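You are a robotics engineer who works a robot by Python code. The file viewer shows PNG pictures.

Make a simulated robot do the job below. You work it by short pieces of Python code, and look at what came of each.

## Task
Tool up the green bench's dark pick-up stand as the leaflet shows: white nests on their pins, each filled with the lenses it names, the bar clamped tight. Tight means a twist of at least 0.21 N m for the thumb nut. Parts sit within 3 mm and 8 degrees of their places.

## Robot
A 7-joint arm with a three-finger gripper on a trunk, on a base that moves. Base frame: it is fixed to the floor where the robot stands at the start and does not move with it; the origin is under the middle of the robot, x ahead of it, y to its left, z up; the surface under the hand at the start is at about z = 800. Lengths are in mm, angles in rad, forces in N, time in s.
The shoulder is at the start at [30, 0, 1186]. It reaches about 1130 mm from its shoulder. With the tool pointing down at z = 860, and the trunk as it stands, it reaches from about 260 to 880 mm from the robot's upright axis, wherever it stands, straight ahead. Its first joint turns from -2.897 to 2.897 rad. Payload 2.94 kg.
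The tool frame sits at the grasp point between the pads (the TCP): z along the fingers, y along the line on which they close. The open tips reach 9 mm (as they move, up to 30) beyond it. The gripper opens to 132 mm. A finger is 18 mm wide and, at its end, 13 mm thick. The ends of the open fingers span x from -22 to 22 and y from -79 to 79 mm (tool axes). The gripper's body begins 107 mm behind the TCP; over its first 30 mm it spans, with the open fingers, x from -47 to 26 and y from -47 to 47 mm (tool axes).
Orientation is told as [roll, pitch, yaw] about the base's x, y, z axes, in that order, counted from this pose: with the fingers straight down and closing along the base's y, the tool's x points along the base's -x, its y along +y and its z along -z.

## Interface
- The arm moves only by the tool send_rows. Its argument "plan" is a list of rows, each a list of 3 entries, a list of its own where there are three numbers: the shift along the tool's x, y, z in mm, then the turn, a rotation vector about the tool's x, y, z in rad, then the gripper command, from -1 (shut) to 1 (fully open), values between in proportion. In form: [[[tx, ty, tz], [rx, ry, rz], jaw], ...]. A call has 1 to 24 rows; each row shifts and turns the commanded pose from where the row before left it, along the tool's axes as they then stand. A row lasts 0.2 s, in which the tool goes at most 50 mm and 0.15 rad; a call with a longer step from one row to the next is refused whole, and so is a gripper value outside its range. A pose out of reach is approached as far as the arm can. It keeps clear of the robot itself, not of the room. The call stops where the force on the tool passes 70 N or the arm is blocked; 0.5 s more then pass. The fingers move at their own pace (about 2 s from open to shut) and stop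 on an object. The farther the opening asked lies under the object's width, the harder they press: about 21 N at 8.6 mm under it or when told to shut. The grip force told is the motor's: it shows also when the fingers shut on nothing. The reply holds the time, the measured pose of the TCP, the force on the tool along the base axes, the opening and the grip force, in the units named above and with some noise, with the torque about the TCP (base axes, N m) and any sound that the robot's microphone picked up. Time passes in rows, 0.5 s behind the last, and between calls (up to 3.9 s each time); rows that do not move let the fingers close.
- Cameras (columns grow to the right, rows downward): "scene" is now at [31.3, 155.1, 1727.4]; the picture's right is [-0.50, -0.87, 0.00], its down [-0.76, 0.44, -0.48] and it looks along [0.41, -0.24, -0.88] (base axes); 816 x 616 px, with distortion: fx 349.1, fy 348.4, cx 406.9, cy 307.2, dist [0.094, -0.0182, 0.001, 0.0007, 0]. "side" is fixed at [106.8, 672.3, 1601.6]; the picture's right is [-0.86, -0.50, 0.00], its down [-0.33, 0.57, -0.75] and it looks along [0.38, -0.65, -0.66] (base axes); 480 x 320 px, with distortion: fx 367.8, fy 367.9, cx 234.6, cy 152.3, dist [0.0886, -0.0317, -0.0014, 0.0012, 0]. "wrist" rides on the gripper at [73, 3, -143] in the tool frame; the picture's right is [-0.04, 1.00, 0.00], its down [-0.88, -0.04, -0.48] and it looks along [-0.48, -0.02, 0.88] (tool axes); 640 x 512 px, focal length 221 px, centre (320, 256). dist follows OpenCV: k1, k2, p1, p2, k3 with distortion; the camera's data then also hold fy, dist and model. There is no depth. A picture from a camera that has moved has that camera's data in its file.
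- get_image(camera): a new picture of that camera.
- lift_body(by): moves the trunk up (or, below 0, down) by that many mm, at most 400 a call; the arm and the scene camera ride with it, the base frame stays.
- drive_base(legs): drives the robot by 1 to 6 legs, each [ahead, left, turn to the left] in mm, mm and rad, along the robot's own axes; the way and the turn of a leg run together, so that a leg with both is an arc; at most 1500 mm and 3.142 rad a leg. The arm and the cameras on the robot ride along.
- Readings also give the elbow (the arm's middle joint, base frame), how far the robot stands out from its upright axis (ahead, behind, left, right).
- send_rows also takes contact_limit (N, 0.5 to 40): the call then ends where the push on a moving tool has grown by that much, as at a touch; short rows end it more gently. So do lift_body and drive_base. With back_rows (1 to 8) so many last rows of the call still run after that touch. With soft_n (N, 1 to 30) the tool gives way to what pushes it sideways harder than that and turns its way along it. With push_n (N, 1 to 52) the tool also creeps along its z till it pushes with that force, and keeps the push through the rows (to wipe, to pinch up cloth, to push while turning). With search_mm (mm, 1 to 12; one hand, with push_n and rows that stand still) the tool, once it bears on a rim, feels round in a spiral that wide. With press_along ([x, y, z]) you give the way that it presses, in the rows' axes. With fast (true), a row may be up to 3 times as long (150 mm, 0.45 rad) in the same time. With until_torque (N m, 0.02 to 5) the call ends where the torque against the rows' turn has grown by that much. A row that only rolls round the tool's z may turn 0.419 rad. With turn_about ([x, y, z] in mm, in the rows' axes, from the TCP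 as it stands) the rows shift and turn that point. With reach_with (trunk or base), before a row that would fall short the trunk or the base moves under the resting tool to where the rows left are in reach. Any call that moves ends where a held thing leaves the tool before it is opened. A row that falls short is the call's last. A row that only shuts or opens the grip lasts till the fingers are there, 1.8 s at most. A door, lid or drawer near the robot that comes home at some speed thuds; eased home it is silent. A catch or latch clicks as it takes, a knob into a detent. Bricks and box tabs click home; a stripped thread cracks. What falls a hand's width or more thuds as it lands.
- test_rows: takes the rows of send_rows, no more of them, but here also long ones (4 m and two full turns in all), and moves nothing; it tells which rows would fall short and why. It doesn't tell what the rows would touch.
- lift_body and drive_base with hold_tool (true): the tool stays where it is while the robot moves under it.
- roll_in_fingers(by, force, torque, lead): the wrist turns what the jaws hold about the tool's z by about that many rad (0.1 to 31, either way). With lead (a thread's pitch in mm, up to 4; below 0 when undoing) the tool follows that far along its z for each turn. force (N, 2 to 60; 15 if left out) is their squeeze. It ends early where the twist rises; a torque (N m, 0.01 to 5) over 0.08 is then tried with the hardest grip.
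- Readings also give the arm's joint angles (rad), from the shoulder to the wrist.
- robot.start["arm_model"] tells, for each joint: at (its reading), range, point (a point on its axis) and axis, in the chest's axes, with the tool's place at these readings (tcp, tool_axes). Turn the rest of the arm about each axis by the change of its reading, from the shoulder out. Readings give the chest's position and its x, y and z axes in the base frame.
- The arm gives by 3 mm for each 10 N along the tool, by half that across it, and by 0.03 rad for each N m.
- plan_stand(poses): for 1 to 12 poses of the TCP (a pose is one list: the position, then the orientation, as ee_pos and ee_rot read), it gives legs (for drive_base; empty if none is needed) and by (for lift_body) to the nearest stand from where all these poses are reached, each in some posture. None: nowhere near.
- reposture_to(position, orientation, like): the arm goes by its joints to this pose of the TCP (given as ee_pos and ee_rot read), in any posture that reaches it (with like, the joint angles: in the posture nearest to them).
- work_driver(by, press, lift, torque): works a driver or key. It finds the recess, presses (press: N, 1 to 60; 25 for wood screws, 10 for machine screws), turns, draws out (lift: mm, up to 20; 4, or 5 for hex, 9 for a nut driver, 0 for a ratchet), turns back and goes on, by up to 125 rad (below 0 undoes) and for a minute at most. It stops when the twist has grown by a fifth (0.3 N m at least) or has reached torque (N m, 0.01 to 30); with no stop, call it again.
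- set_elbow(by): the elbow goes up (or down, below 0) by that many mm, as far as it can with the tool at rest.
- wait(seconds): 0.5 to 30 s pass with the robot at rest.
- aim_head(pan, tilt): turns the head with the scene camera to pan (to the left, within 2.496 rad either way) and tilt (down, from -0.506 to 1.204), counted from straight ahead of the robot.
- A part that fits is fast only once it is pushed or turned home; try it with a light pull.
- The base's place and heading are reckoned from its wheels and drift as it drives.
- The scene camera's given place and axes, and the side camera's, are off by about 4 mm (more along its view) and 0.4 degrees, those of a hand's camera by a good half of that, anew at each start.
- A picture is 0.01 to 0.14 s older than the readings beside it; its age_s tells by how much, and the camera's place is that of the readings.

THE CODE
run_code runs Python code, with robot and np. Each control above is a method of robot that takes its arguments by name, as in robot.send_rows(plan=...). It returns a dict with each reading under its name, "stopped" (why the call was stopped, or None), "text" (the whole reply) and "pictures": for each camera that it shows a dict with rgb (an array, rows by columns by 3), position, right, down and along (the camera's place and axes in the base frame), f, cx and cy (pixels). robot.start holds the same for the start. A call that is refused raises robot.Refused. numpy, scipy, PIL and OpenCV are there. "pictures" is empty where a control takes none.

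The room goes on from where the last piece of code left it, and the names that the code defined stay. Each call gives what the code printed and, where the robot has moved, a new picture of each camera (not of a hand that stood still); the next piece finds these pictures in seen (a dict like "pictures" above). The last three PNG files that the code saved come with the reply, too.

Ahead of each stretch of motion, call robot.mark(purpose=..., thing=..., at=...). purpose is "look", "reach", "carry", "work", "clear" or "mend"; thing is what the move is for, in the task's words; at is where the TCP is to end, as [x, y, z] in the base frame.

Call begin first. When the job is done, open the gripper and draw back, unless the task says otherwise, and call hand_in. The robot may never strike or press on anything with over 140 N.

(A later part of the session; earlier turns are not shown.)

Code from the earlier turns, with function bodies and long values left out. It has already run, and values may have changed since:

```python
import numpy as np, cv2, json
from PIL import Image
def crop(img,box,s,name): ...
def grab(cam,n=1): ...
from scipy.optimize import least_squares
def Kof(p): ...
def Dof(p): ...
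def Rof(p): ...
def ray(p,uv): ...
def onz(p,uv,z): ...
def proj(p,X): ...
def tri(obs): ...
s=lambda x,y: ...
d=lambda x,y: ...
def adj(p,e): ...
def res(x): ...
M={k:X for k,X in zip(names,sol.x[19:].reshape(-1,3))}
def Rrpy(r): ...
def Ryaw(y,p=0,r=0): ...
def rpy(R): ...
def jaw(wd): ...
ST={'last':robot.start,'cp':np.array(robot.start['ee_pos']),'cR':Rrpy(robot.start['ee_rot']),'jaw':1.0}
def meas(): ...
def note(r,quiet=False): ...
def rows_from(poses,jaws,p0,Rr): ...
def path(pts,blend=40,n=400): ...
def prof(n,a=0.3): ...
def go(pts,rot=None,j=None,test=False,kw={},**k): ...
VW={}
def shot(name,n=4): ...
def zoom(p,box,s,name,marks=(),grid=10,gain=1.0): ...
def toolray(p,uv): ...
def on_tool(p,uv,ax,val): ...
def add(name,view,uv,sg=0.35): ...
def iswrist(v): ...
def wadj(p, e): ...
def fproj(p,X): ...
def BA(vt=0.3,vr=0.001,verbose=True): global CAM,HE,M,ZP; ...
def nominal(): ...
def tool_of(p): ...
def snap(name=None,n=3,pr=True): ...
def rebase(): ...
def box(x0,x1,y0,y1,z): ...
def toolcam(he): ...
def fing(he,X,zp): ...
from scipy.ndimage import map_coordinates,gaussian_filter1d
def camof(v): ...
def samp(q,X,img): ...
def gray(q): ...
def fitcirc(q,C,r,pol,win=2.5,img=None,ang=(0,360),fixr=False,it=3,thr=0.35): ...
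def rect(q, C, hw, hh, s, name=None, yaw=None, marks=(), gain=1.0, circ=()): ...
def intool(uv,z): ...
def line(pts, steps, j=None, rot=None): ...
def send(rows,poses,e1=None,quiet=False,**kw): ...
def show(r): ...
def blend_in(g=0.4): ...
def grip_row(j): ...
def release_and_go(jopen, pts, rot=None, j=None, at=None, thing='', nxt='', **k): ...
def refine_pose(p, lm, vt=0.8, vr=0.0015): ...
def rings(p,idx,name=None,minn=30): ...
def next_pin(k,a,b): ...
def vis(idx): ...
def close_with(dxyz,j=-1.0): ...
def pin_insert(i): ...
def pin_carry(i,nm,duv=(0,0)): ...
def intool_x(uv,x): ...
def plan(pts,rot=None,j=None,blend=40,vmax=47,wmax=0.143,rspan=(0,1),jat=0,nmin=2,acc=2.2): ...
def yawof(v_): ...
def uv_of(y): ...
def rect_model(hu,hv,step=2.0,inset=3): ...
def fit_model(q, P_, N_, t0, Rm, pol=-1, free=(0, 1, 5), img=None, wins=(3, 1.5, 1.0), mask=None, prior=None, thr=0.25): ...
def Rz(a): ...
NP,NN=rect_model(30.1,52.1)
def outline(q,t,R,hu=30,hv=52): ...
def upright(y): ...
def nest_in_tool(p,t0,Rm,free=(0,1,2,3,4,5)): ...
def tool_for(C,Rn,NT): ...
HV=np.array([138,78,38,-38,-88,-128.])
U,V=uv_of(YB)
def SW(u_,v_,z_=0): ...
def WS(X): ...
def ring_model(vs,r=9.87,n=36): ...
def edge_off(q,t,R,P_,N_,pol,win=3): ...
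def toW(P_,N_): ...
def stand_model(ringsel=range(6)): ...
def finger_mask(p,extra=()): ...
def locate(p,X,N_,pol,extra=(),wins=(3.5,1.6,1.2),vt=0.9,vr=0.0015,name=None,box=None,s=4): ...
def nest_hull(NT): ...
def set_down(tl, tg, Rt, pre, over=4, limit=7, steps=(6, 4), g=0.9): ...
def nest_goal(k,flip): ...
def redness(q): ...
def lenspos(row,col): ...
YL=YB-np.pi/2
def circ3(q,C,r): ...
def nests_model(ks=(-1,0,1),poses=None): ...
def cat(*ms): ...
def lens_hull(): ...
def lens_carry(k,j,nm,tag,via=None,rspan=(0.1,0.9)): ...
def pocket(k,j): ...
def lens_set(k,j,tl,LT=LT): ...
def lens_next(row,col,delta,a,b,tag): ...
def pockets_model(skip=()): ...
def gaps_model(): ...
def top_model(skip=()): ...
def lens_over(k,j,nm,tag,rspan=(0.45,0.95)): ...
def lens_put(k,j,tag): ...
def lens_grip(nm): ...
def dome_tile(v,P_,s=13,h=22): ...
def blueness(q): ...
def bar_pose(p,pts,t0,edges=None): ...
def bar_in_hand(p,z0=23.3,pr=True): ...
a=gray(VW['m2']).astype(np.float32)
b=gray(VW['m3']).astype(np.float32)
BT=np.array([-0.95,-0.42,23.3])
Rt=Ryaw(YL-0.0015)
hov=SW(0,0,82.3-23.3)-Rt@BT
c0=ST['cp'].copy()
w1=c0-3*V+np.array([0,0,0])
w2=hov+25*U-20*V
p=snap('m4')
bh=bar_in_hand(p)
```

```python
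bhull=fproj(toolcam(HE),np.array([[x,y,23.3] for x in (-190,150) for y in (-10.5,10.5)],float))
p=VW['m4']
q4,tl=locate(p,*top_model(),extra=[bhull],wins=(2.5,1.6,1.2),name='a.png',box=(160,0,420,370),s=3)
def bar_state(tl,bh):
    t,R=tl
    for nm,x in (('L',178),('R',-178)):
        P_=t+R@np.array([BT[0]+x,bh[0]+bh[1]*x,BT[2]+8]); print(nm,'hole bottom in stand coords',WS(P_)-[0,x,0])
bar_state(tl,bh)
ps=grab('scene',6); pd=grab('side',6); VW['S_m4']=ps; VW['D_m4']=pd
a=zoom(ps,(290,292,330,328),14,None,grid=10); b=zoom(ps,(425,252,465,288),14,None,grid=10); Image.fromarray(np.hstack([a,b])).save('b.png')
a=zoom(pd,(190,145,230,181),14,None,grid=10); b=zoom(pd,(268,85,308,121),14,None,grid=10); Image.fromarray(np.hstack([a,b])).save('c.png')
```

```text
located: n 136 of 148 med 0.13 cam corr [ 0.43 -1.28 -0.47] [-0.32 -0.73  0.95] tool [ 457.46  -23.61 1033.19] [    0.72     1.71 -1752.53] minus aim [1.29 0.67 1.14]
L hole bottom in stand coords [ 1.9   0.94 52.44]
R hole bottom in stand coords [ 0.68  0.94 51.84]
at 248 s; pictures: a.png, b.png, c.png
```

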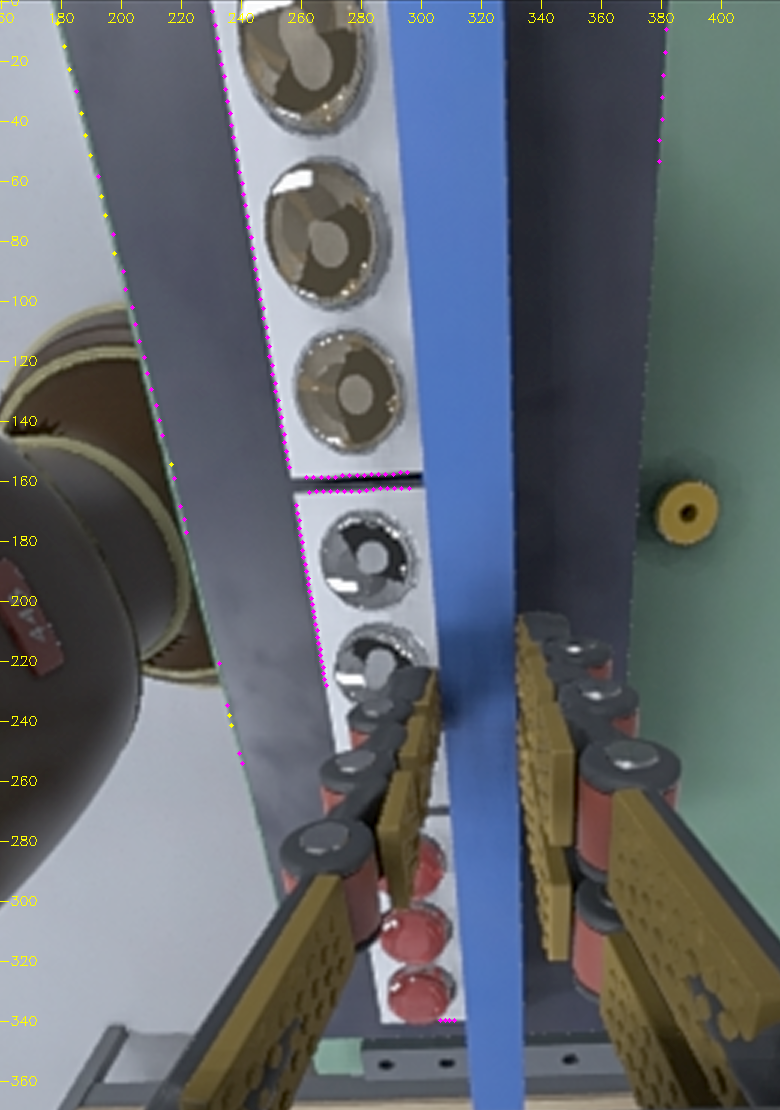

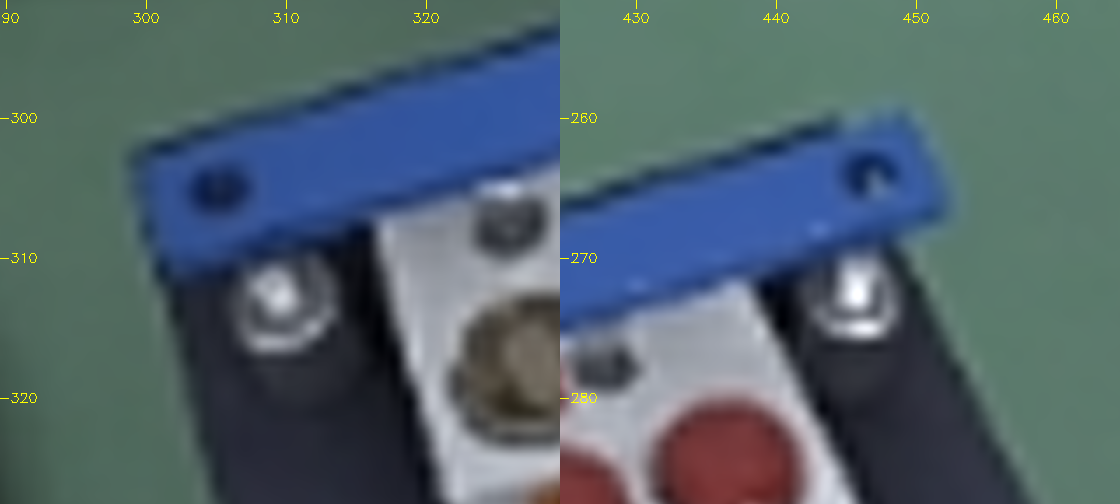

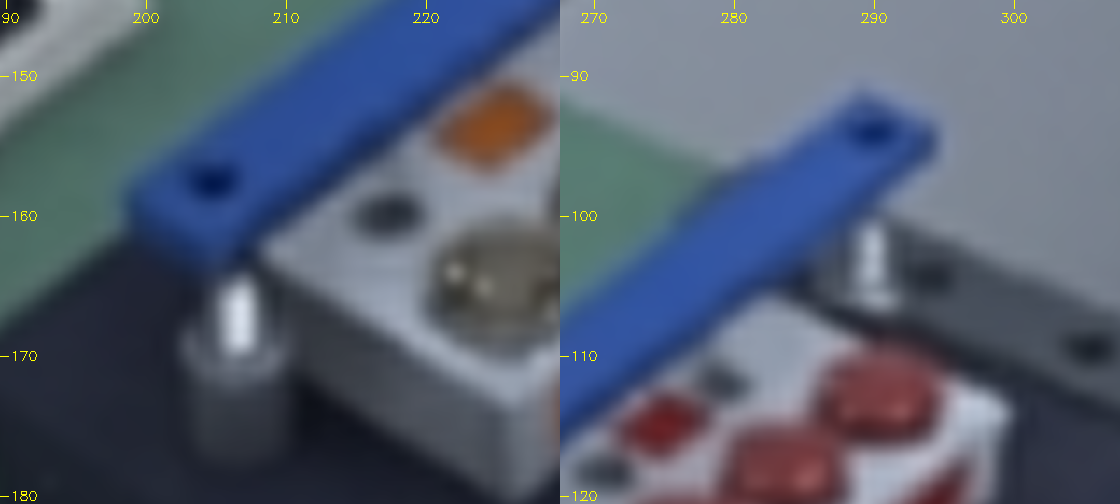

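```python
print(CAM.keys())
def withimg(c,p): q=dict(c); q['rgb']=p['rgb']; q['flt']=p['flt']; return q
for k in CAM: print(k, type(CAM[k]), CAM[k]['position'] if isinstance(CAM[k],dict) else CAM[k])
print(ps['position'],VW['S0']['position'],ps['along'],VW['S0']['along'])
```

```text
dict_keys(['D0', 'S0', 'h1a', 'h1b', 'h2a', 'h3a', 'h4a', 'h5a', 'h6a', 'h6b', 'p1', 'p1b', 'p3', 'p6', 'w0', 'r3', 'r4', 'c3', 'c4', 'o3', 'o4', 'r1', 'r2', 'a1', 'a2', 'a3', 'a4', 'a5', 'b1', 'b2', 'b3', 'e1', 'e2', 'e3', 'f1', 'f2', 'f3', 'g1', 'g2', 'g3', 'i1', 'i2', 'i3', 'j1', 'j2', 'j3', 'k1', 'k2', 'k3', 'l1', 'l2', 'l3', 'o1', 'c1', 'p4'])
D0 <class 'dict'> [ 105.5   672.35 1601.58]
S0 <class 'dict'> [  30.44  151.37 1728.51]
h1a <class 'dict'> [ 412.74  126.99 1151.86]
h1b <class 'dict'> [ 412.19  126.77 1124.21]
h2a <class 'dict'> [ 403.51   64.74 1151.41]
h3a <class 'dict'> [ 396.42   28.51 1149.51]
h4a <class 'dict'> [ 381.37  -48.96 1153.45]
h5a <class 'dict'> [ 372.01  -95.5  1152.68]
h6a <class 'dict'> [ 366.35 -135.5  1159.99]
h6b <class 'dict'> [ 365.66 -136.1  1123.62]
p1 <class 'dict'> [ 221.05 -380.53 1066.92]
p1b <class 'dict'> [ 221.24 -382.53  993.02]
p3 <class 'dict'> [ 323.11 -400.88  989.65]
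p6 <class 'dict'> [ 467.58 -425.07  989.4 ]
w0 <class 'dict'> [ 284.35 -357.31 1338.75]
r3 <class 'dict'> [ 401.2  -195.99 1169.32]
r4 <class 'dict'> [ 402.97 -196.5  1123.19]
c3 <class 'dict'> [ 420.03  -90.58 1161.96]
c4 <class 'dict'> [ 422.05  -88.85 1123.47]
o3 <class 'dict'> [ 470.61  151.63 1170.92]
o4 <class 'dict'> [ 471.79  151.79 1122.1 ]
r1 <class 'dict'> [ 616.95  193.94 1026.32]
r2 <class 'dict'> [619.07 195.53 973.72]
a1 <class 'dict'> [ 420.09  344.27 1000.97]
a2 <class 'dict'> [416.78 346.35 981.46]
a3 <class 'dict'> [417.14 346.59 981.6 ]
a4 <class 'dict'> [ 454.84  122.65 1165.78]
a5 <class 'dict'> [ 456.47  120.64 1143.25]
b1 <class 'dict'> [506.   378.97 986.46]
b2 <class 'dict'> [ 459.66  152.99 1165.31]
b3 <class 'dict'> [ 460.96  153.91 1143.92]
e1 <class 'dict'> [533.62 308.5  989.93]
e2 <class 'dict'> [ 464.79  186.12 1163.67]
e3 <class 'dict'> [ 465.97  185.64 1143.23]
f1 <class 'dict'> [463.62 339.35 989.37]
f2 <class 'dict'> [ 437.75   16.43 1162.94]
f3 <class 'dict'> [ 435.2    12.84 1143.64]
g1 <class 'dict'> [427.57 392.86 988.99]
g2 <class 'dict'> [ 440.3    49.19 1164.54]
g3 <class 'dict'> [ 441.46   48.67 1143.59]
i1 <class 'dict'> [560.98 321.26 989.8 ]
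i2 <class 'dict'> [ 445.13   78.23 1165.2 ]
i3 <class 'dict'> [ 447.46   79.43 1143.86]
j1 <class 'dict'> [475.01 384.12 990.74]
j2 <class 'dict'> [ 426.33  -26.56 1163.66]
j3 <class 'dict'> [ 429.67  -27.2  1143.09]
k1 <class 'dict'> [486.14 315.27 989.43]
k2 <class 'dict'> [ 423.25  -57.61 1163.67]
k3 <class 'dict'> [ 422.25  -60.77 1143.47]
l1 <class 'dict'> [607.27 310.9  990.64]
l2 <class 'dict'> [ 416.65  -90.27 1162.63]
l3 <class 'dict'> [ 415.87  -90.36 1143.18]
o1 <class 'dict'> [ 541.02 -367.76  974.13]
c1 <class 'dict'> [ 554.76 -203.31  977.31]
p4 <class 'dict'> [ 372.72 -411.15  985.6 ]
[  32.8  158.5 1727. ] [  31.3  155.1 1727.4] [ 0.41 -0.24 -0.88] [ 0.41 -0.24 -0.88]
at 248 s; pictures: none, as the robot has not moved
```

```python
def anchor(q0,p,wins=(5,3,2.2)):
    # refine a fixed camera on the stand's and nests' edges
    q=withimg(q0,p); X,N_,pol=cat(stand_model([]),nests_model(),gaps_model()); img=gray(q); e=np.zeros(6)
    return q
qd=withimg(CAM['D0'],pd)
qs=dict(CAM['S0']); qs['position']=np.array(CAM['S0']['position'])+np.array(ps['position'])-np.array(VW['S0']['position'])
Rd=Rof(ps).T@Rof(VW['S0']); 
for k in ('right','down','along'): qs[k]=Rd@np.array(CAM['S0'][k])
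qs=withimg(qs,ps)
th=np.linspace(0,2*np.pi,24,endpoint=False); e=np.c_[np.cos(th),np.sin(th),0*th]
def marks(q):
    ms=[]
    for x in (178,-178):
        ms.append(fproj(q,SW(0,x,40)+4*e)); ms.append(fproj(q,SW(0,x,24)+9*e))
        P_=tl[0]+tl[1]@np.array([BT[0]+x,bh[0]+bh[1]*x,BT[2]]); ms.append(fproj(q,P_+4.6*e))
    ms.append(fproj(q,np.array([tl[0]+tl[1]@np.array([BT[0]+x,bh[0]+bh[1]*x+y,BT[2]]) for x,y in ((190,10),(190,-10),(-190,-10),(-190,10))])))
    for k in (-1,1): ms.append(fproj(q,np.array([SW(-18.2+a,k*108+b,24) for a,b in ((30,52.5),(-30,52.5),(-30,-52.5),(30,-52.5))])))
    for v in (HV[0],HV[5]): ms.append(fproj(q,SW(0,v,24)+5*e))
    return ms
print(HV, NP.min(0),NP.max(0))
a=zoom(qs,(290,292,330,328),14,None,grid=10,marks=marks(qs)); b=zoom(qs,(425,252,465,288),14,None,grid=10,marks=marks(qs)); Image.fromarray(np.hstack([a,b])).save('b.png')
a=zoom(qd,(190,145,230,181),14,None,grid=10,marks=marks(qd)); b=zoom(qd,(268,85,308,121),14,None,grid=10,marks=marks(qd)); Image.fromarray(np.hstack([a,b])).save('c.png')
```

```text
[ 138.   78.   38.  -38.  -88. -128.] [-30.1 -52.1   0. ] [30.1 52.1  0. ]
at 248 s; pictures: b.png, c.png
```

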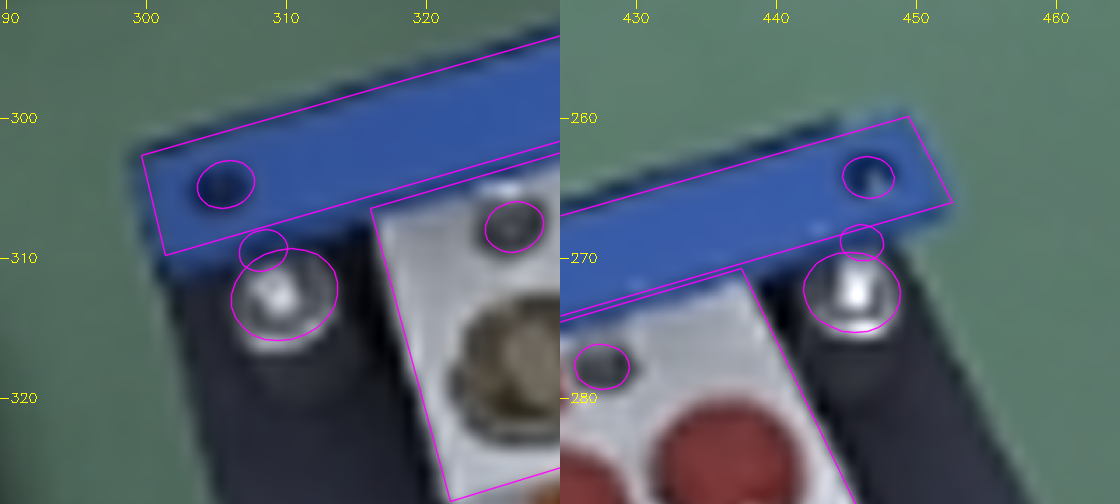

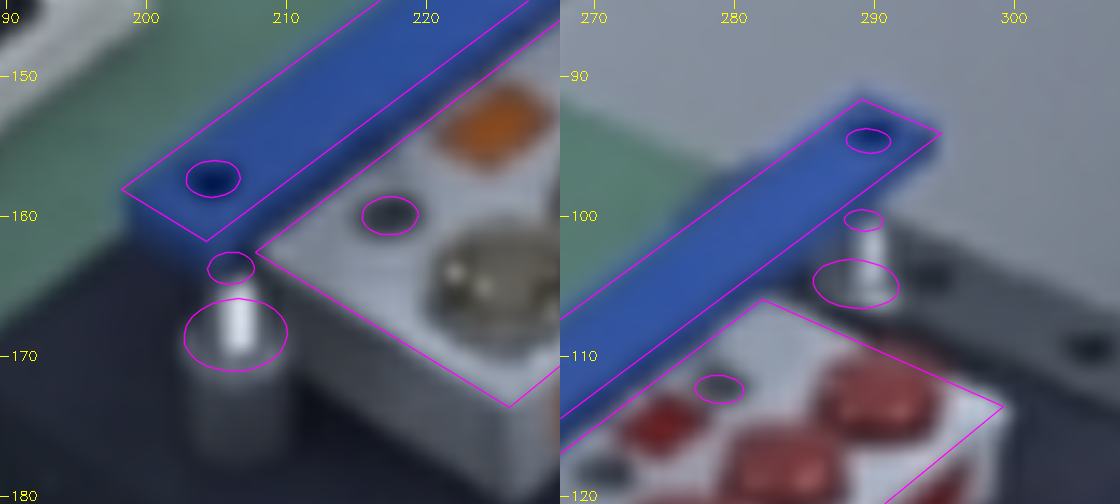

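```python
BT[1]=bh[0]
Rt=Ryaw(YL+bh[1])
tg=SW(0,0,30.6+8)-Rt@BT
print(tg, tl[0])
robot.mark(purpose='carry',thing='bar',at=[float(a) for a in tg])
# keep the tilt as it is; only yaw is corrected
dy=(YL+bh[1])-rpy(tl[1])[2]; print('dyaw',dy)
ST['cp']=0.9*tl[0]+0.1*ST['cp']
Rc=Rz(dy*1.15)@ST['cR']
rows,poses=line([tg+[0,0,13],tg],(5,3),rot=rpy(Rc))
r=send(rows,poses,contact_limit=6)
p=snap('m5'); bh5=bar_in_hand(p)
q5,tl5=locate(p,*top_model(),extra=[bhull],wins=(2.5,1.6,1.2))
bar_state(tl5,bh5)
ps=grab('scene',6); pd=grab('side',6)
a=zoom(ps,(290,292,330,328),14,None,grid=10); b=zoom(ps,(425,252,465,288),14,None,grid=10); Image.fromarray(np.hstack([a,b])).save('b.png')
a=zoom(pd,(190,145,230,181),14,None,grid=10); b=zoom(pd,(268,85,308,121),14,None,grid=10); Image.fromarray(np.hstack([a,b])).save('c.png')
```

```text
[ 456.05  -24.26 1011.65] [ 457.46  -23.61 1033.19]
dyaw 0.0034413713341374663
t 249.7 pos [455.3, -24.9, 1011.0] rot [0.0, -0.001, -1.744] F [0.5, 0.7, 1.8] T [0.02, 0.05, 0.0] w 20.1 ff 20.8 
tool [ 455.42  -22.71 1011.92] rpy mrad [    0.12     0.76 -1744.19] | aim off [-0.63  1.55  0.27] [-2.73  0.76  0.13]
bar in hand: y0 -0.35 slope -0.32 mrad, halfwidth 10.04, taper -0.03 mrad, n 49/49, med 0.05
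located: n 129 of 129 med 0.14 cam corr [ 0.38 -2.   -1.1 ] [1.48 0.58 0.11] tool [ 455.72  -24.5  1010.73] [   -0.71     2.12 -1744.09] minus aim [-0.33 -0.24 -0.91]
L hole bottom in stand coords [-1.05 -0.23 30.06]
R hole bottom in stand coords [ 0.38 -0.23 29.31]
at 250 s; pictures: scene, wrist, side, b.png, c.png
```

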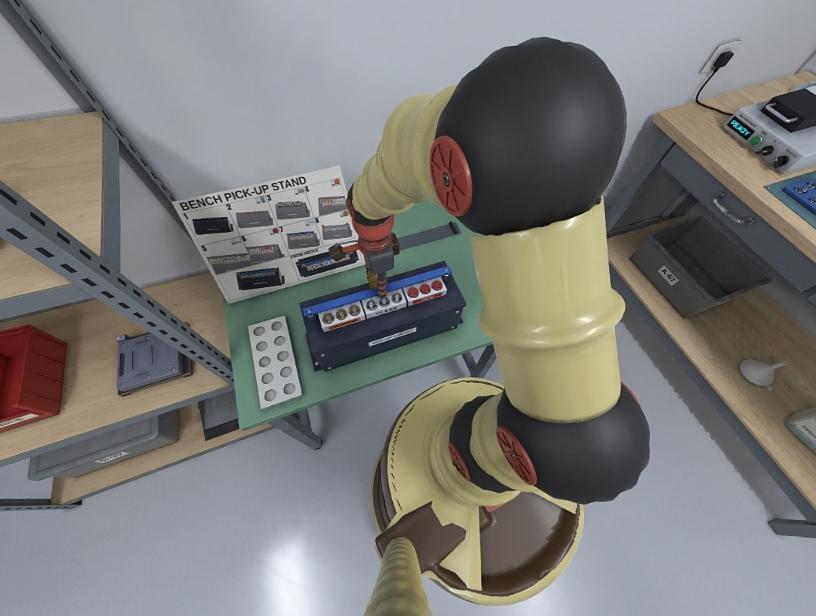

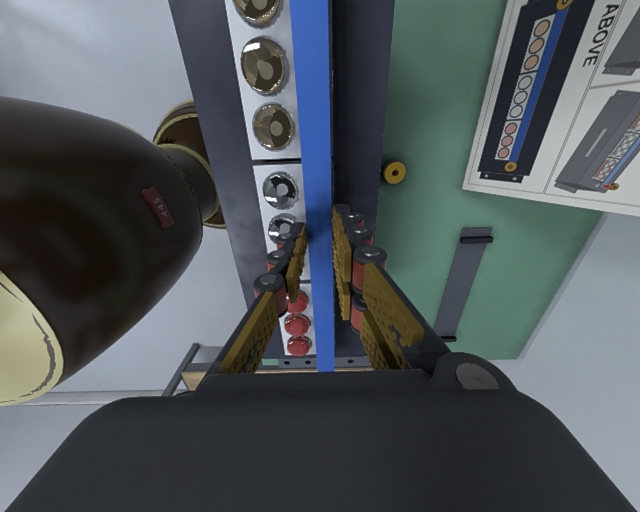

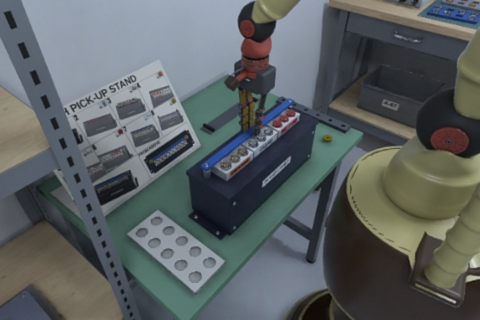

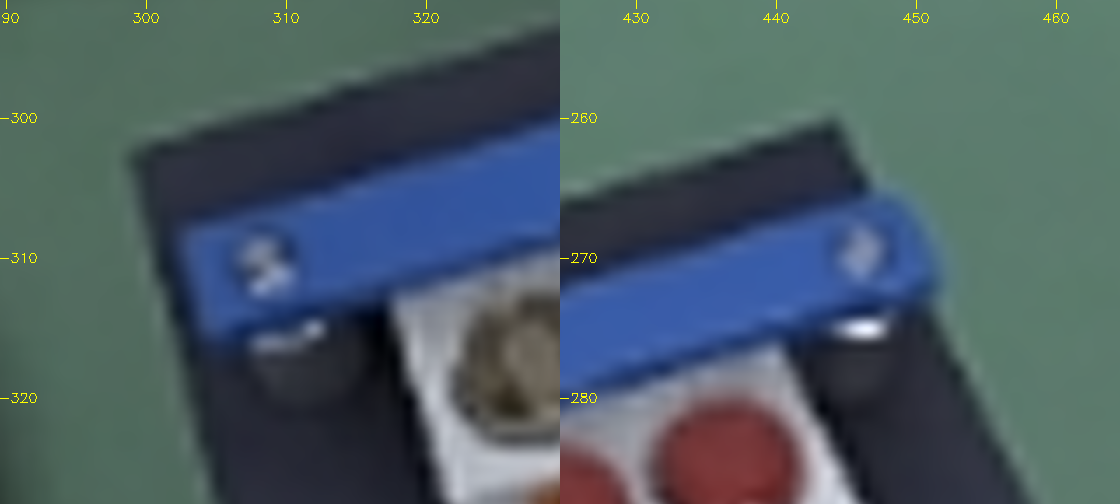

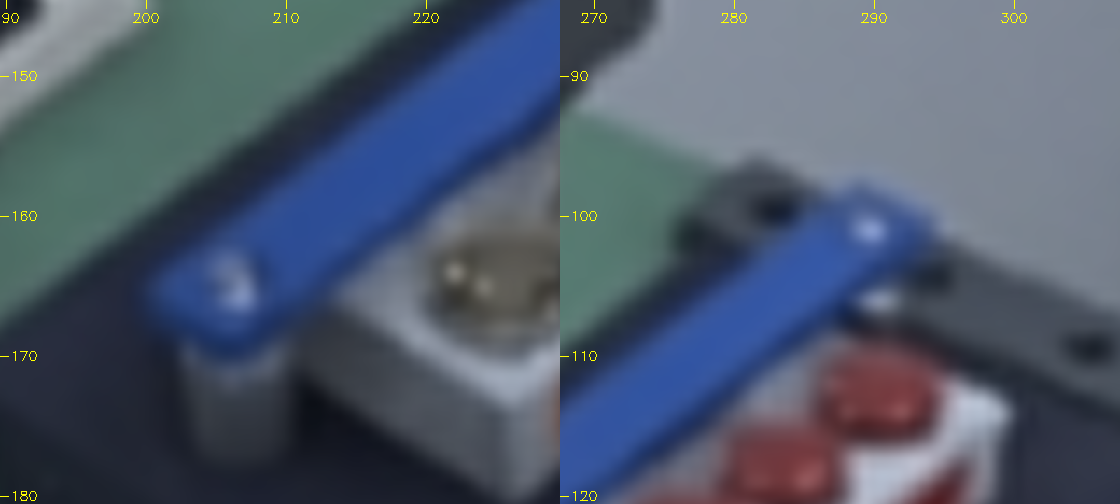

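```python
CAM['m4']=q4; CAM['m5']=q5
def yel(q): f=q['flt'] if 'flt' in q else q['rgb'].astype(float); return (f[...,0]+f[...,1])/2-f[...,2]
tiles=[]
for nm,key in (('nut2','m4'),('nut2','m5'),('nut2','r1'),('nut2','c1'),('nut','p1'),('nut','p1b'),('nut','p3'),('nut','p4')):
    q=CAM[key]; q=dict(q); q['rgb']=VW[key]['rgb']
    uv=fproj(q,M[nm][None]-[0,0,6])[0]; print(nm,key,uv)
    x,y=int(uv[0]),int(uv[1]); x=min(max(x,28),611); y=min(max(y,28),483)
    tiles.append(zoom(q,(x-28,y-28,x+28,y+28),6,None,grid=10,gain=1.3))
Image.fromarray(np.vstack([np.hstack(tiles[:4]),np.hstack(tiles[4:])])).save('a.png')
```

```text
nut2 m4 [387.57 170.24]
nut2 m5 [393.12 172.17]
nut2 r1 [309.8 324.7]
nut2 c1 [366.83 323.08]
nut p1 [393.05 209.65]
nut p1b [419.08 233.82]
nut p3 [449.92  92.97]
nut p4 [479.83 -23.27]
at 250 s; pictures: a.png
```

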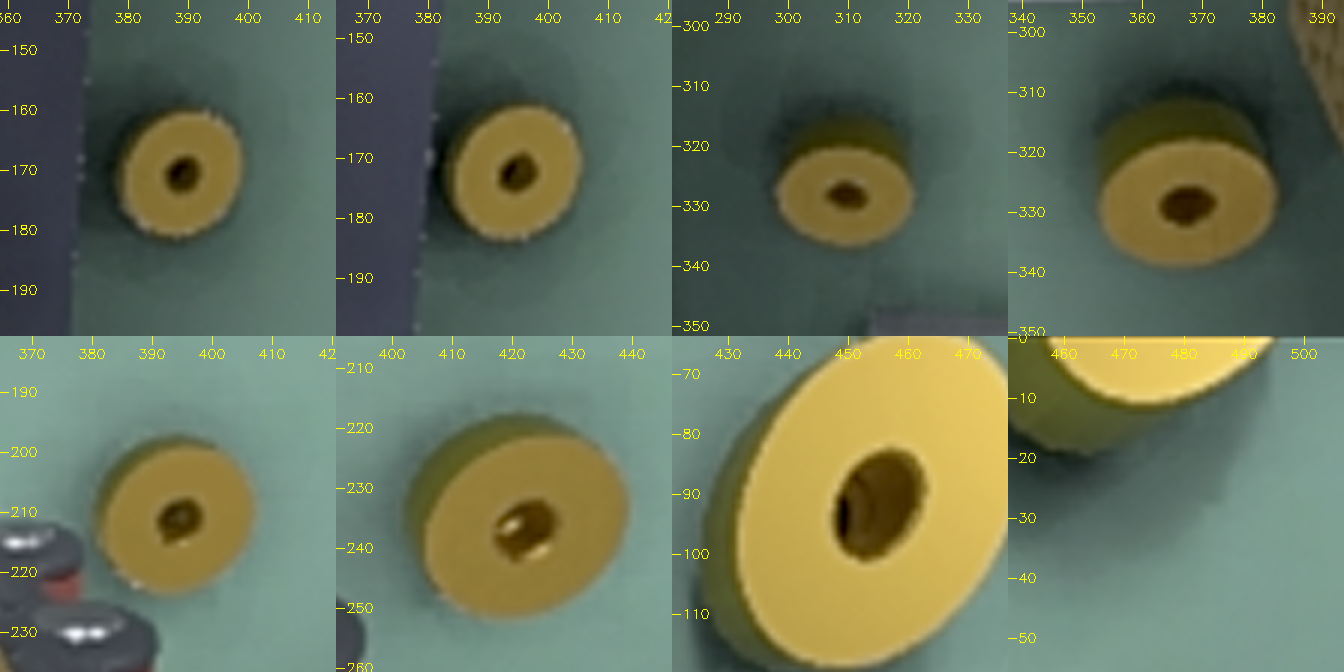

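```python
def qv(key):
    q=dict(CAM[key]); q['rgb']=VW[key]['rgb']; q['flt']=VW[key].get('flt',VW[key]['rgb'].astype(np.float32)); return q
def redch(q): return q['flt'][...,0]
def nut_tri(nm,keys):
    obs=[];rs=[]
    for key in keys:
        q=qv(key); C,r_,n=fitcirc(q,M[nm],15,-1,win=3,img=redch(q)); obs.append((q,fproj(q,C[None])[0])); print(key,C,round(r_,2),n)
    A=np.zeros((3,3));b=np.zeros(3)
    for q,uv in obs:
        o,d_=ray(q,uv); d_=d_/np.linalg.norm(d_); P_=np.eye(3)-np.outer(d_,d_); A+=P_; b+=P_@o
    X=np.linalg.solve(A,b); print(nm,X,WS(X)); return X
N2=nut_tri('nut2',['m4','m5','r1','c1','f2','j2','k2'] if False else ['m4','m5','r1','c1'])
N1=nut_tri('nut',['p1','p1b','p3'])
tiles=[]
for C,key in ((N2,'c1'),(N2,'r1'),(N1,'p1b'),(N1,'p3')):
    q=qv(key); uv=fproj(q,C[None]-[0,0,6])[0]; x,y=int(uv[0]),int(uv[1]); h=40 if key=='p3' else 24
    tiles.append(zoom(q,(x-h,y-h,x+h,y+h),480//(2*h),None,grid=10,gain=1.8,marks=[fproj(q,C+15*e),fproj(q,C+15*e-[0,0,12])]))
Image.fromarray(np.vstack([np.hstack(tiles[:2]),np.hstack(tiles[2:])])).save('a.png')
```

```text
m4 [565.42 -25.81 814.5 ] 14.82 61
m5 [565.42 -25.66 814.5 ] 14.91 69
r1 [564.5  -26.31 814.5 ] 14.93 68
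c1 [565.67 -24.18 814.5 ] 14.8 72
nut2 [565.15 -25.43 815.57] [ 107.91   19.01 -134.18]
p1 [ 317.48 -311.28  814.53] 14.87 47
p1b [ 317.6  -310.99  814.53] 14.68 36
p3 [ 317.18 -311.16  814.53] 14.71 72
nut [ 317.21 -311.41  815.21] [ -85.81 -306.16 -134.54]
at 250 s; pictures: a.png
```

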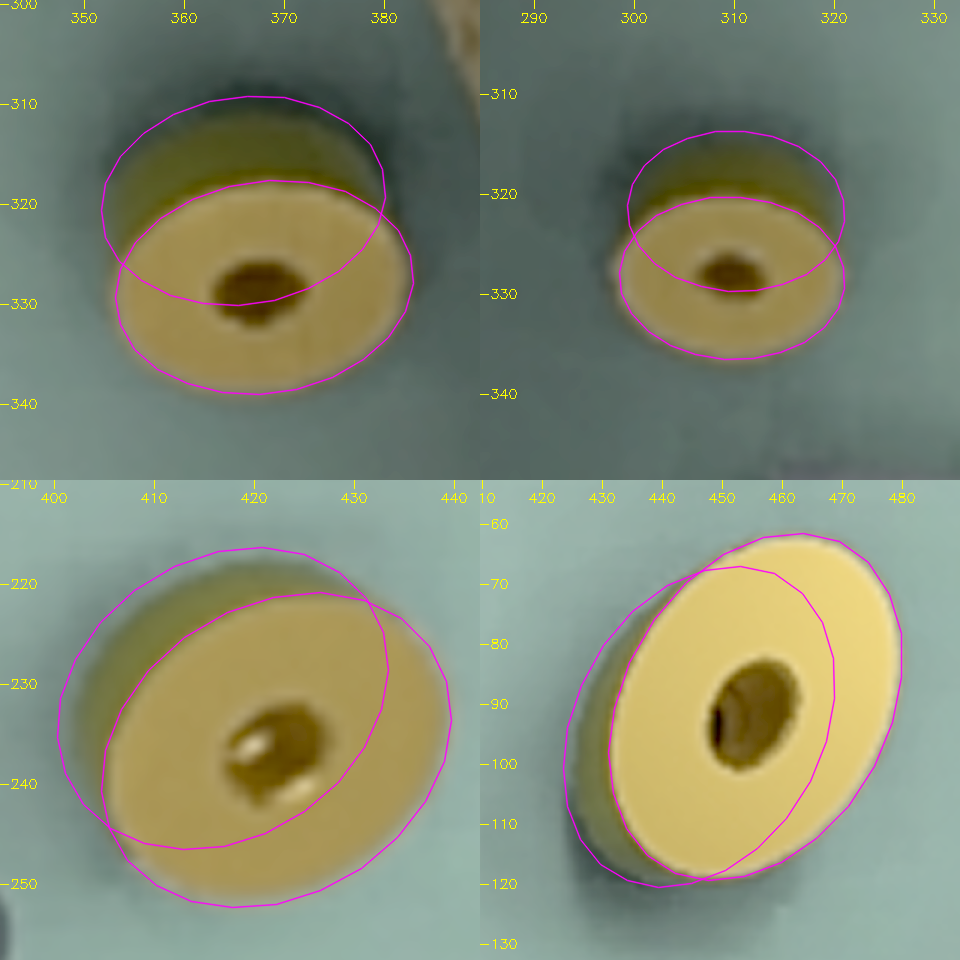

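```python
N2=np.array([565.2,-25.5,815.4]); N1=np.array([317.2,-311.4,815.3]); NZ=18.0
robot.mark(purpose='clear',thing='bar',at=[float(a) for a in ST['cp']+[0,0,1.2]])
r=close_with([0,0,1.2],jaw(30))
c0=ST['cp'].copy()
hv=N2+[0,0,NZ+22]+4*U
robot.mark(purpose='reach',thing='thumb nut',at=[float(a) for a in N2+[0,0,NZ]])
w1=c0+[0,0,32]; w2=hv+3*U; w2[2]=w1[2]
r=go([w1,w2,hv],upright(YL),jaw(42),blend=40,jat=0.12,vmax=42,acc=2.6)
p=snap('n1')
Image.fromarray(cv2.resize(p['rgb'],None,fx=2,fy=2,interpolation=cv2.INTER_CUBIC)).save('a.png')
ps=grab('scene',6); pd=grab('side',6)
Image.fromarray(zoom(ps,(285,235,475,345),6,None,grid=20)).save('b.png')
Image.fromarray(zoom(pd,(180,60,320,190),7,None,grid=20)).save('c.png')
```

```text
t 250.7 pos [454.9, -24.6, 1011.3] rot [0.0, -0.001, -1.744] F [-0.2, -0.3, 0.3] T [0.01, 0.03, 0.01] w 29.7 ff 0.0 
t 253.1 pos [568.8, -26.3, 853.3] rot [0.006, 0.001, -1.746] F [-0.4, -0.3, 0.3] T [-0.01, 0.05, 0.05] w 41.6 ff 0.0 
tool [568.54 -25.61 852.8 ] rpy mrad [    2.1      2.42 -1745.49] | aim off [-0.6   0.59 -2.6 ] [-0.75  2.42  1.29]
at 253 s; pictures: scene, wrist, side, a.png, b.png, c.png
```

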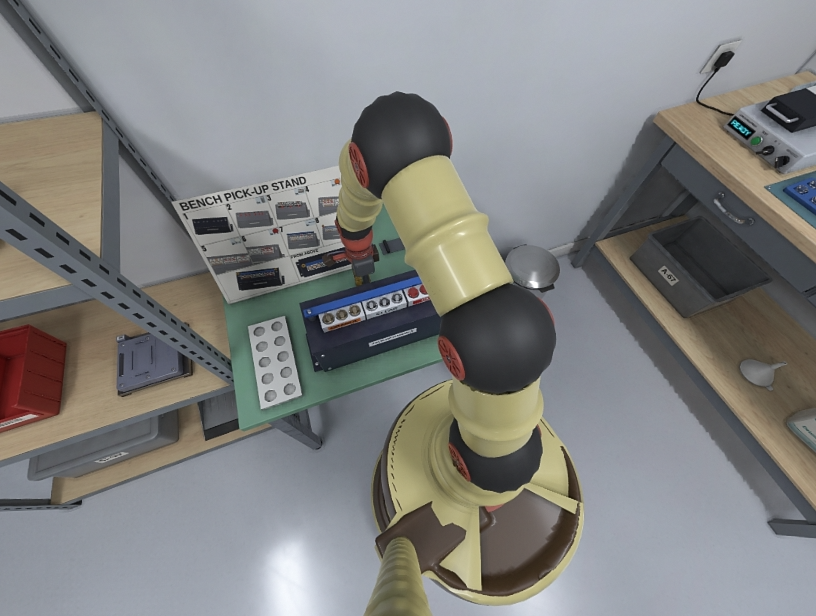

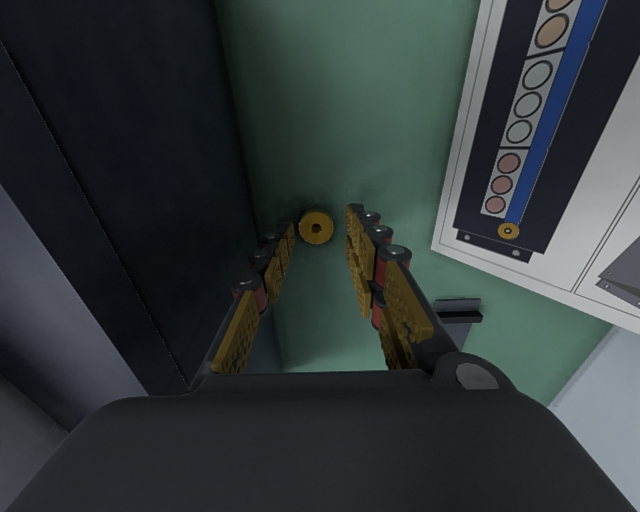

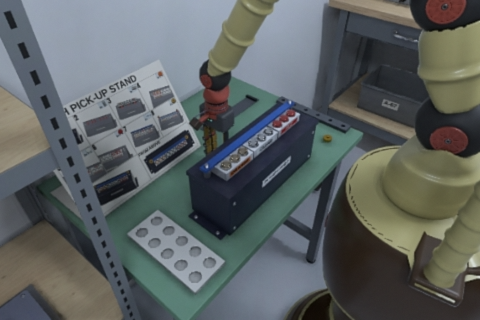

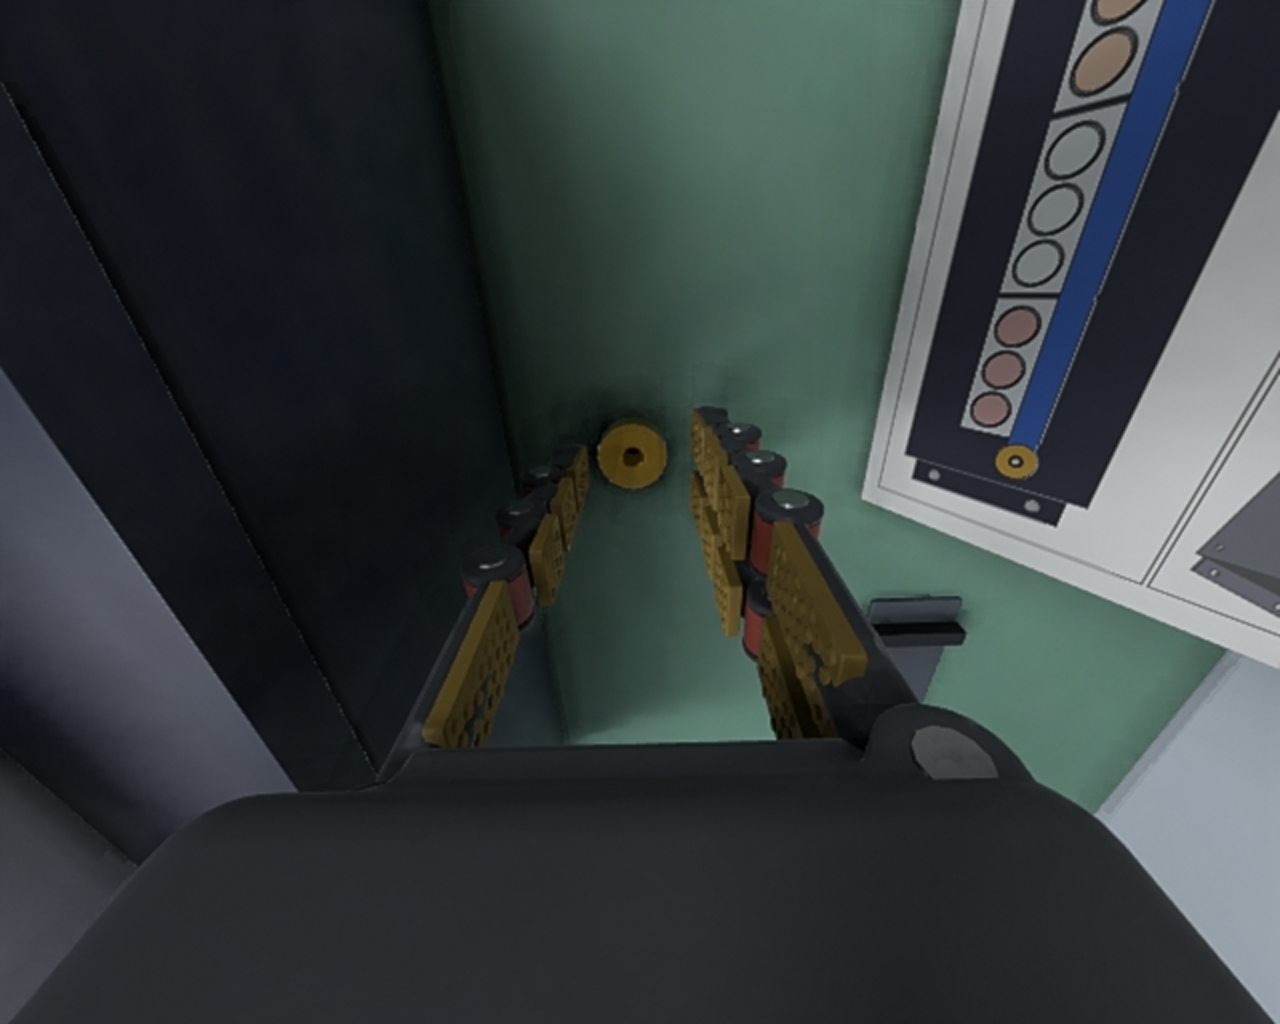

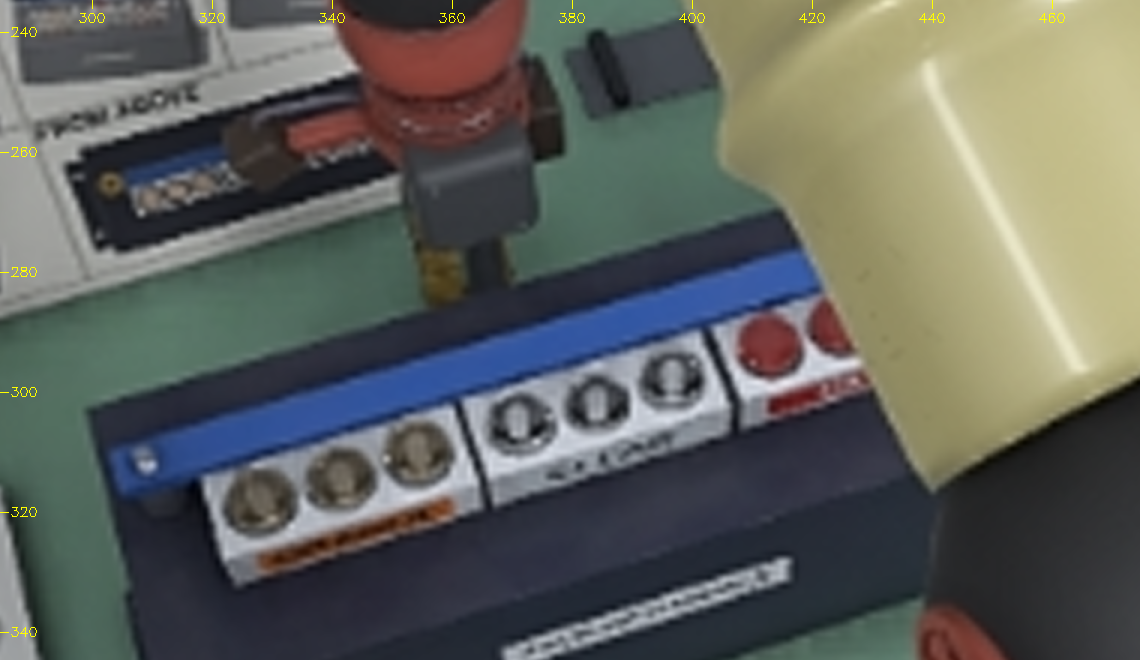

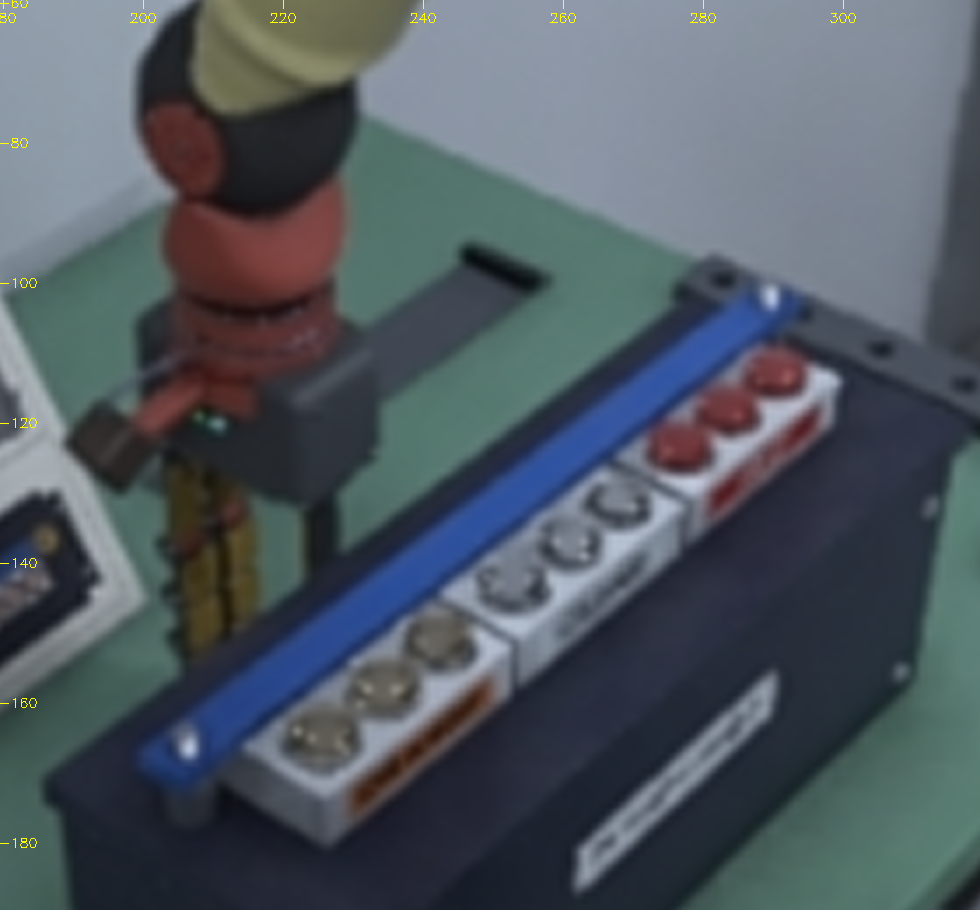

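```python
p=VW['n1']; q=wadj(p,HE); t,R=p['tool']
C,r_,n=fitcirc(q,N2,14.9,-1,win=3,img=redch(q)); print(C,r_,n,'in tool',R.T@(C-t))
Ch,rh,nh=fitcirc(q,N2,4.6,1,win=2,img=redch(q)); print(Ch,rh,nh)
# stand's back top edge
vs=np.arange(-70,20,5.); X=np.array([SW(53.07,v,0) for v in vs]); 
im=zoom(q,(0,150,400,420),3,'a.png',grid=20,gain=1.8,marks=[fproj(q,X),fproj(q,C+14.9*e),fproj(q,np.array([SW(53.07,v,-12) for v in vs]))])
print(WS(t),WS(C))
```

```text
[565.04 -25.67 815.4 ] 14.71227177766424 68 in tool [-0.75 -3.51 37.39]
[565.34 -25.58 815.4 ] 4.313147698773611 58
[111.28  19.43 -96.95] [ 107.84   18.75 -134.35]
at 253 s; pictures: a.png
```

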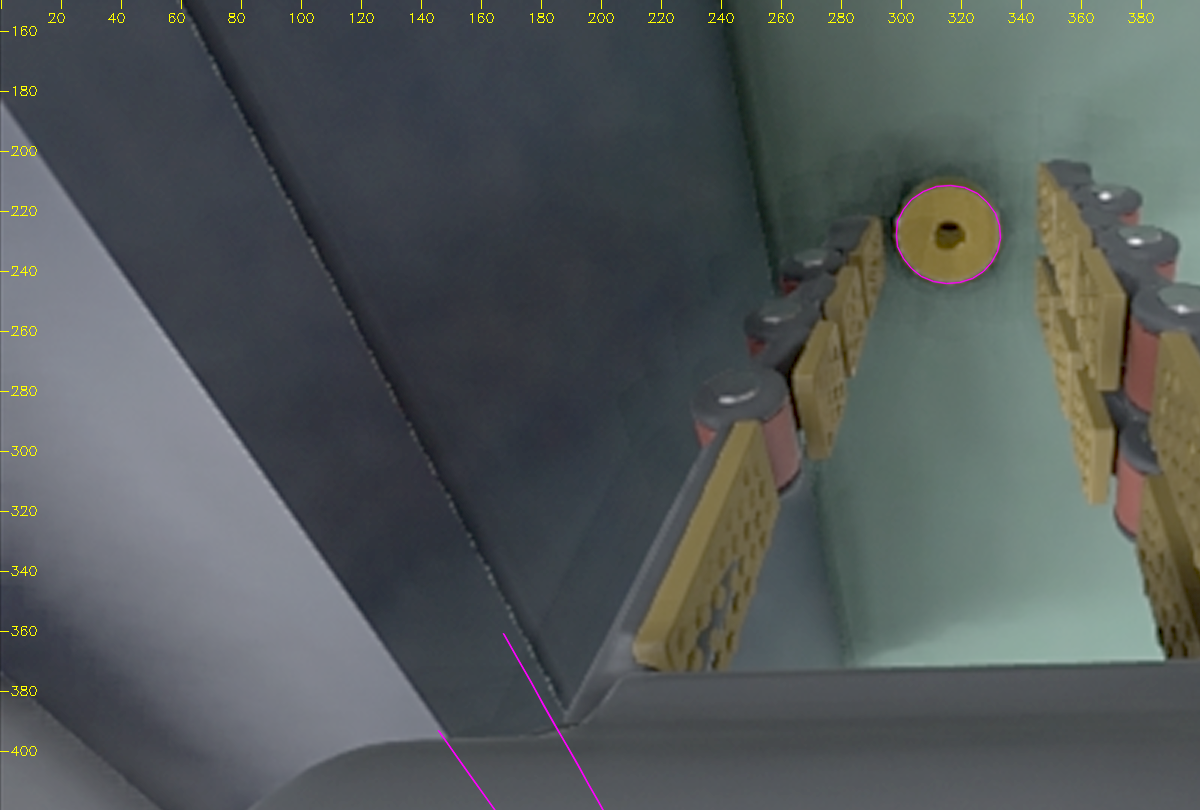

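```python
NT0=np.array([0,0.2,NZ])
d=C-(t+R@NT0); print(d)
tg=ST['cp']+d
robot.mark(purpose='reach',thing='thumb nut',at=[float(a) for a in t+d])
rows,poses=line([tg+[0,0,9],tg],(5,5))
r=send(rows,poses,contact_limit=8)
p=snap('n2'); q=wadj(p,HE); t,R=p['tool']
C2,r_,n=fitcirc(q,N2,14.9,-1,win=3,img=redch(q)); print(C2,r_,n,'in tool',R.T@(C2-t))
zoom(q,(240,170,400,300),6,'a.png',grid=20,gain=1.6,marks=[fproj(q,C2+r_*e)]);
```

```text
[ -3.74  -0.06 -19.4 ]
t 254.5 pos [566.7, -26.0, 834.1] rot [0.006, 0.001, -1.746] F [0.2, -0.2, -0.7] T [0.01, 0.0, 0.03] w 41.6 ff 0.0 
tool [565.88 -25.05 835.32] rpy mrad [    3.94     1.83 -1745.67] | aim off [ 0.48  1.21 -0.68] [1.09 1.83 1.12]
[565.33 -25.   815.4 ] 14.800013641878424 68 in tool [-0.09 -0.63 19.92]
at 255 s; pictures: scene, wrist, side, a.png
```

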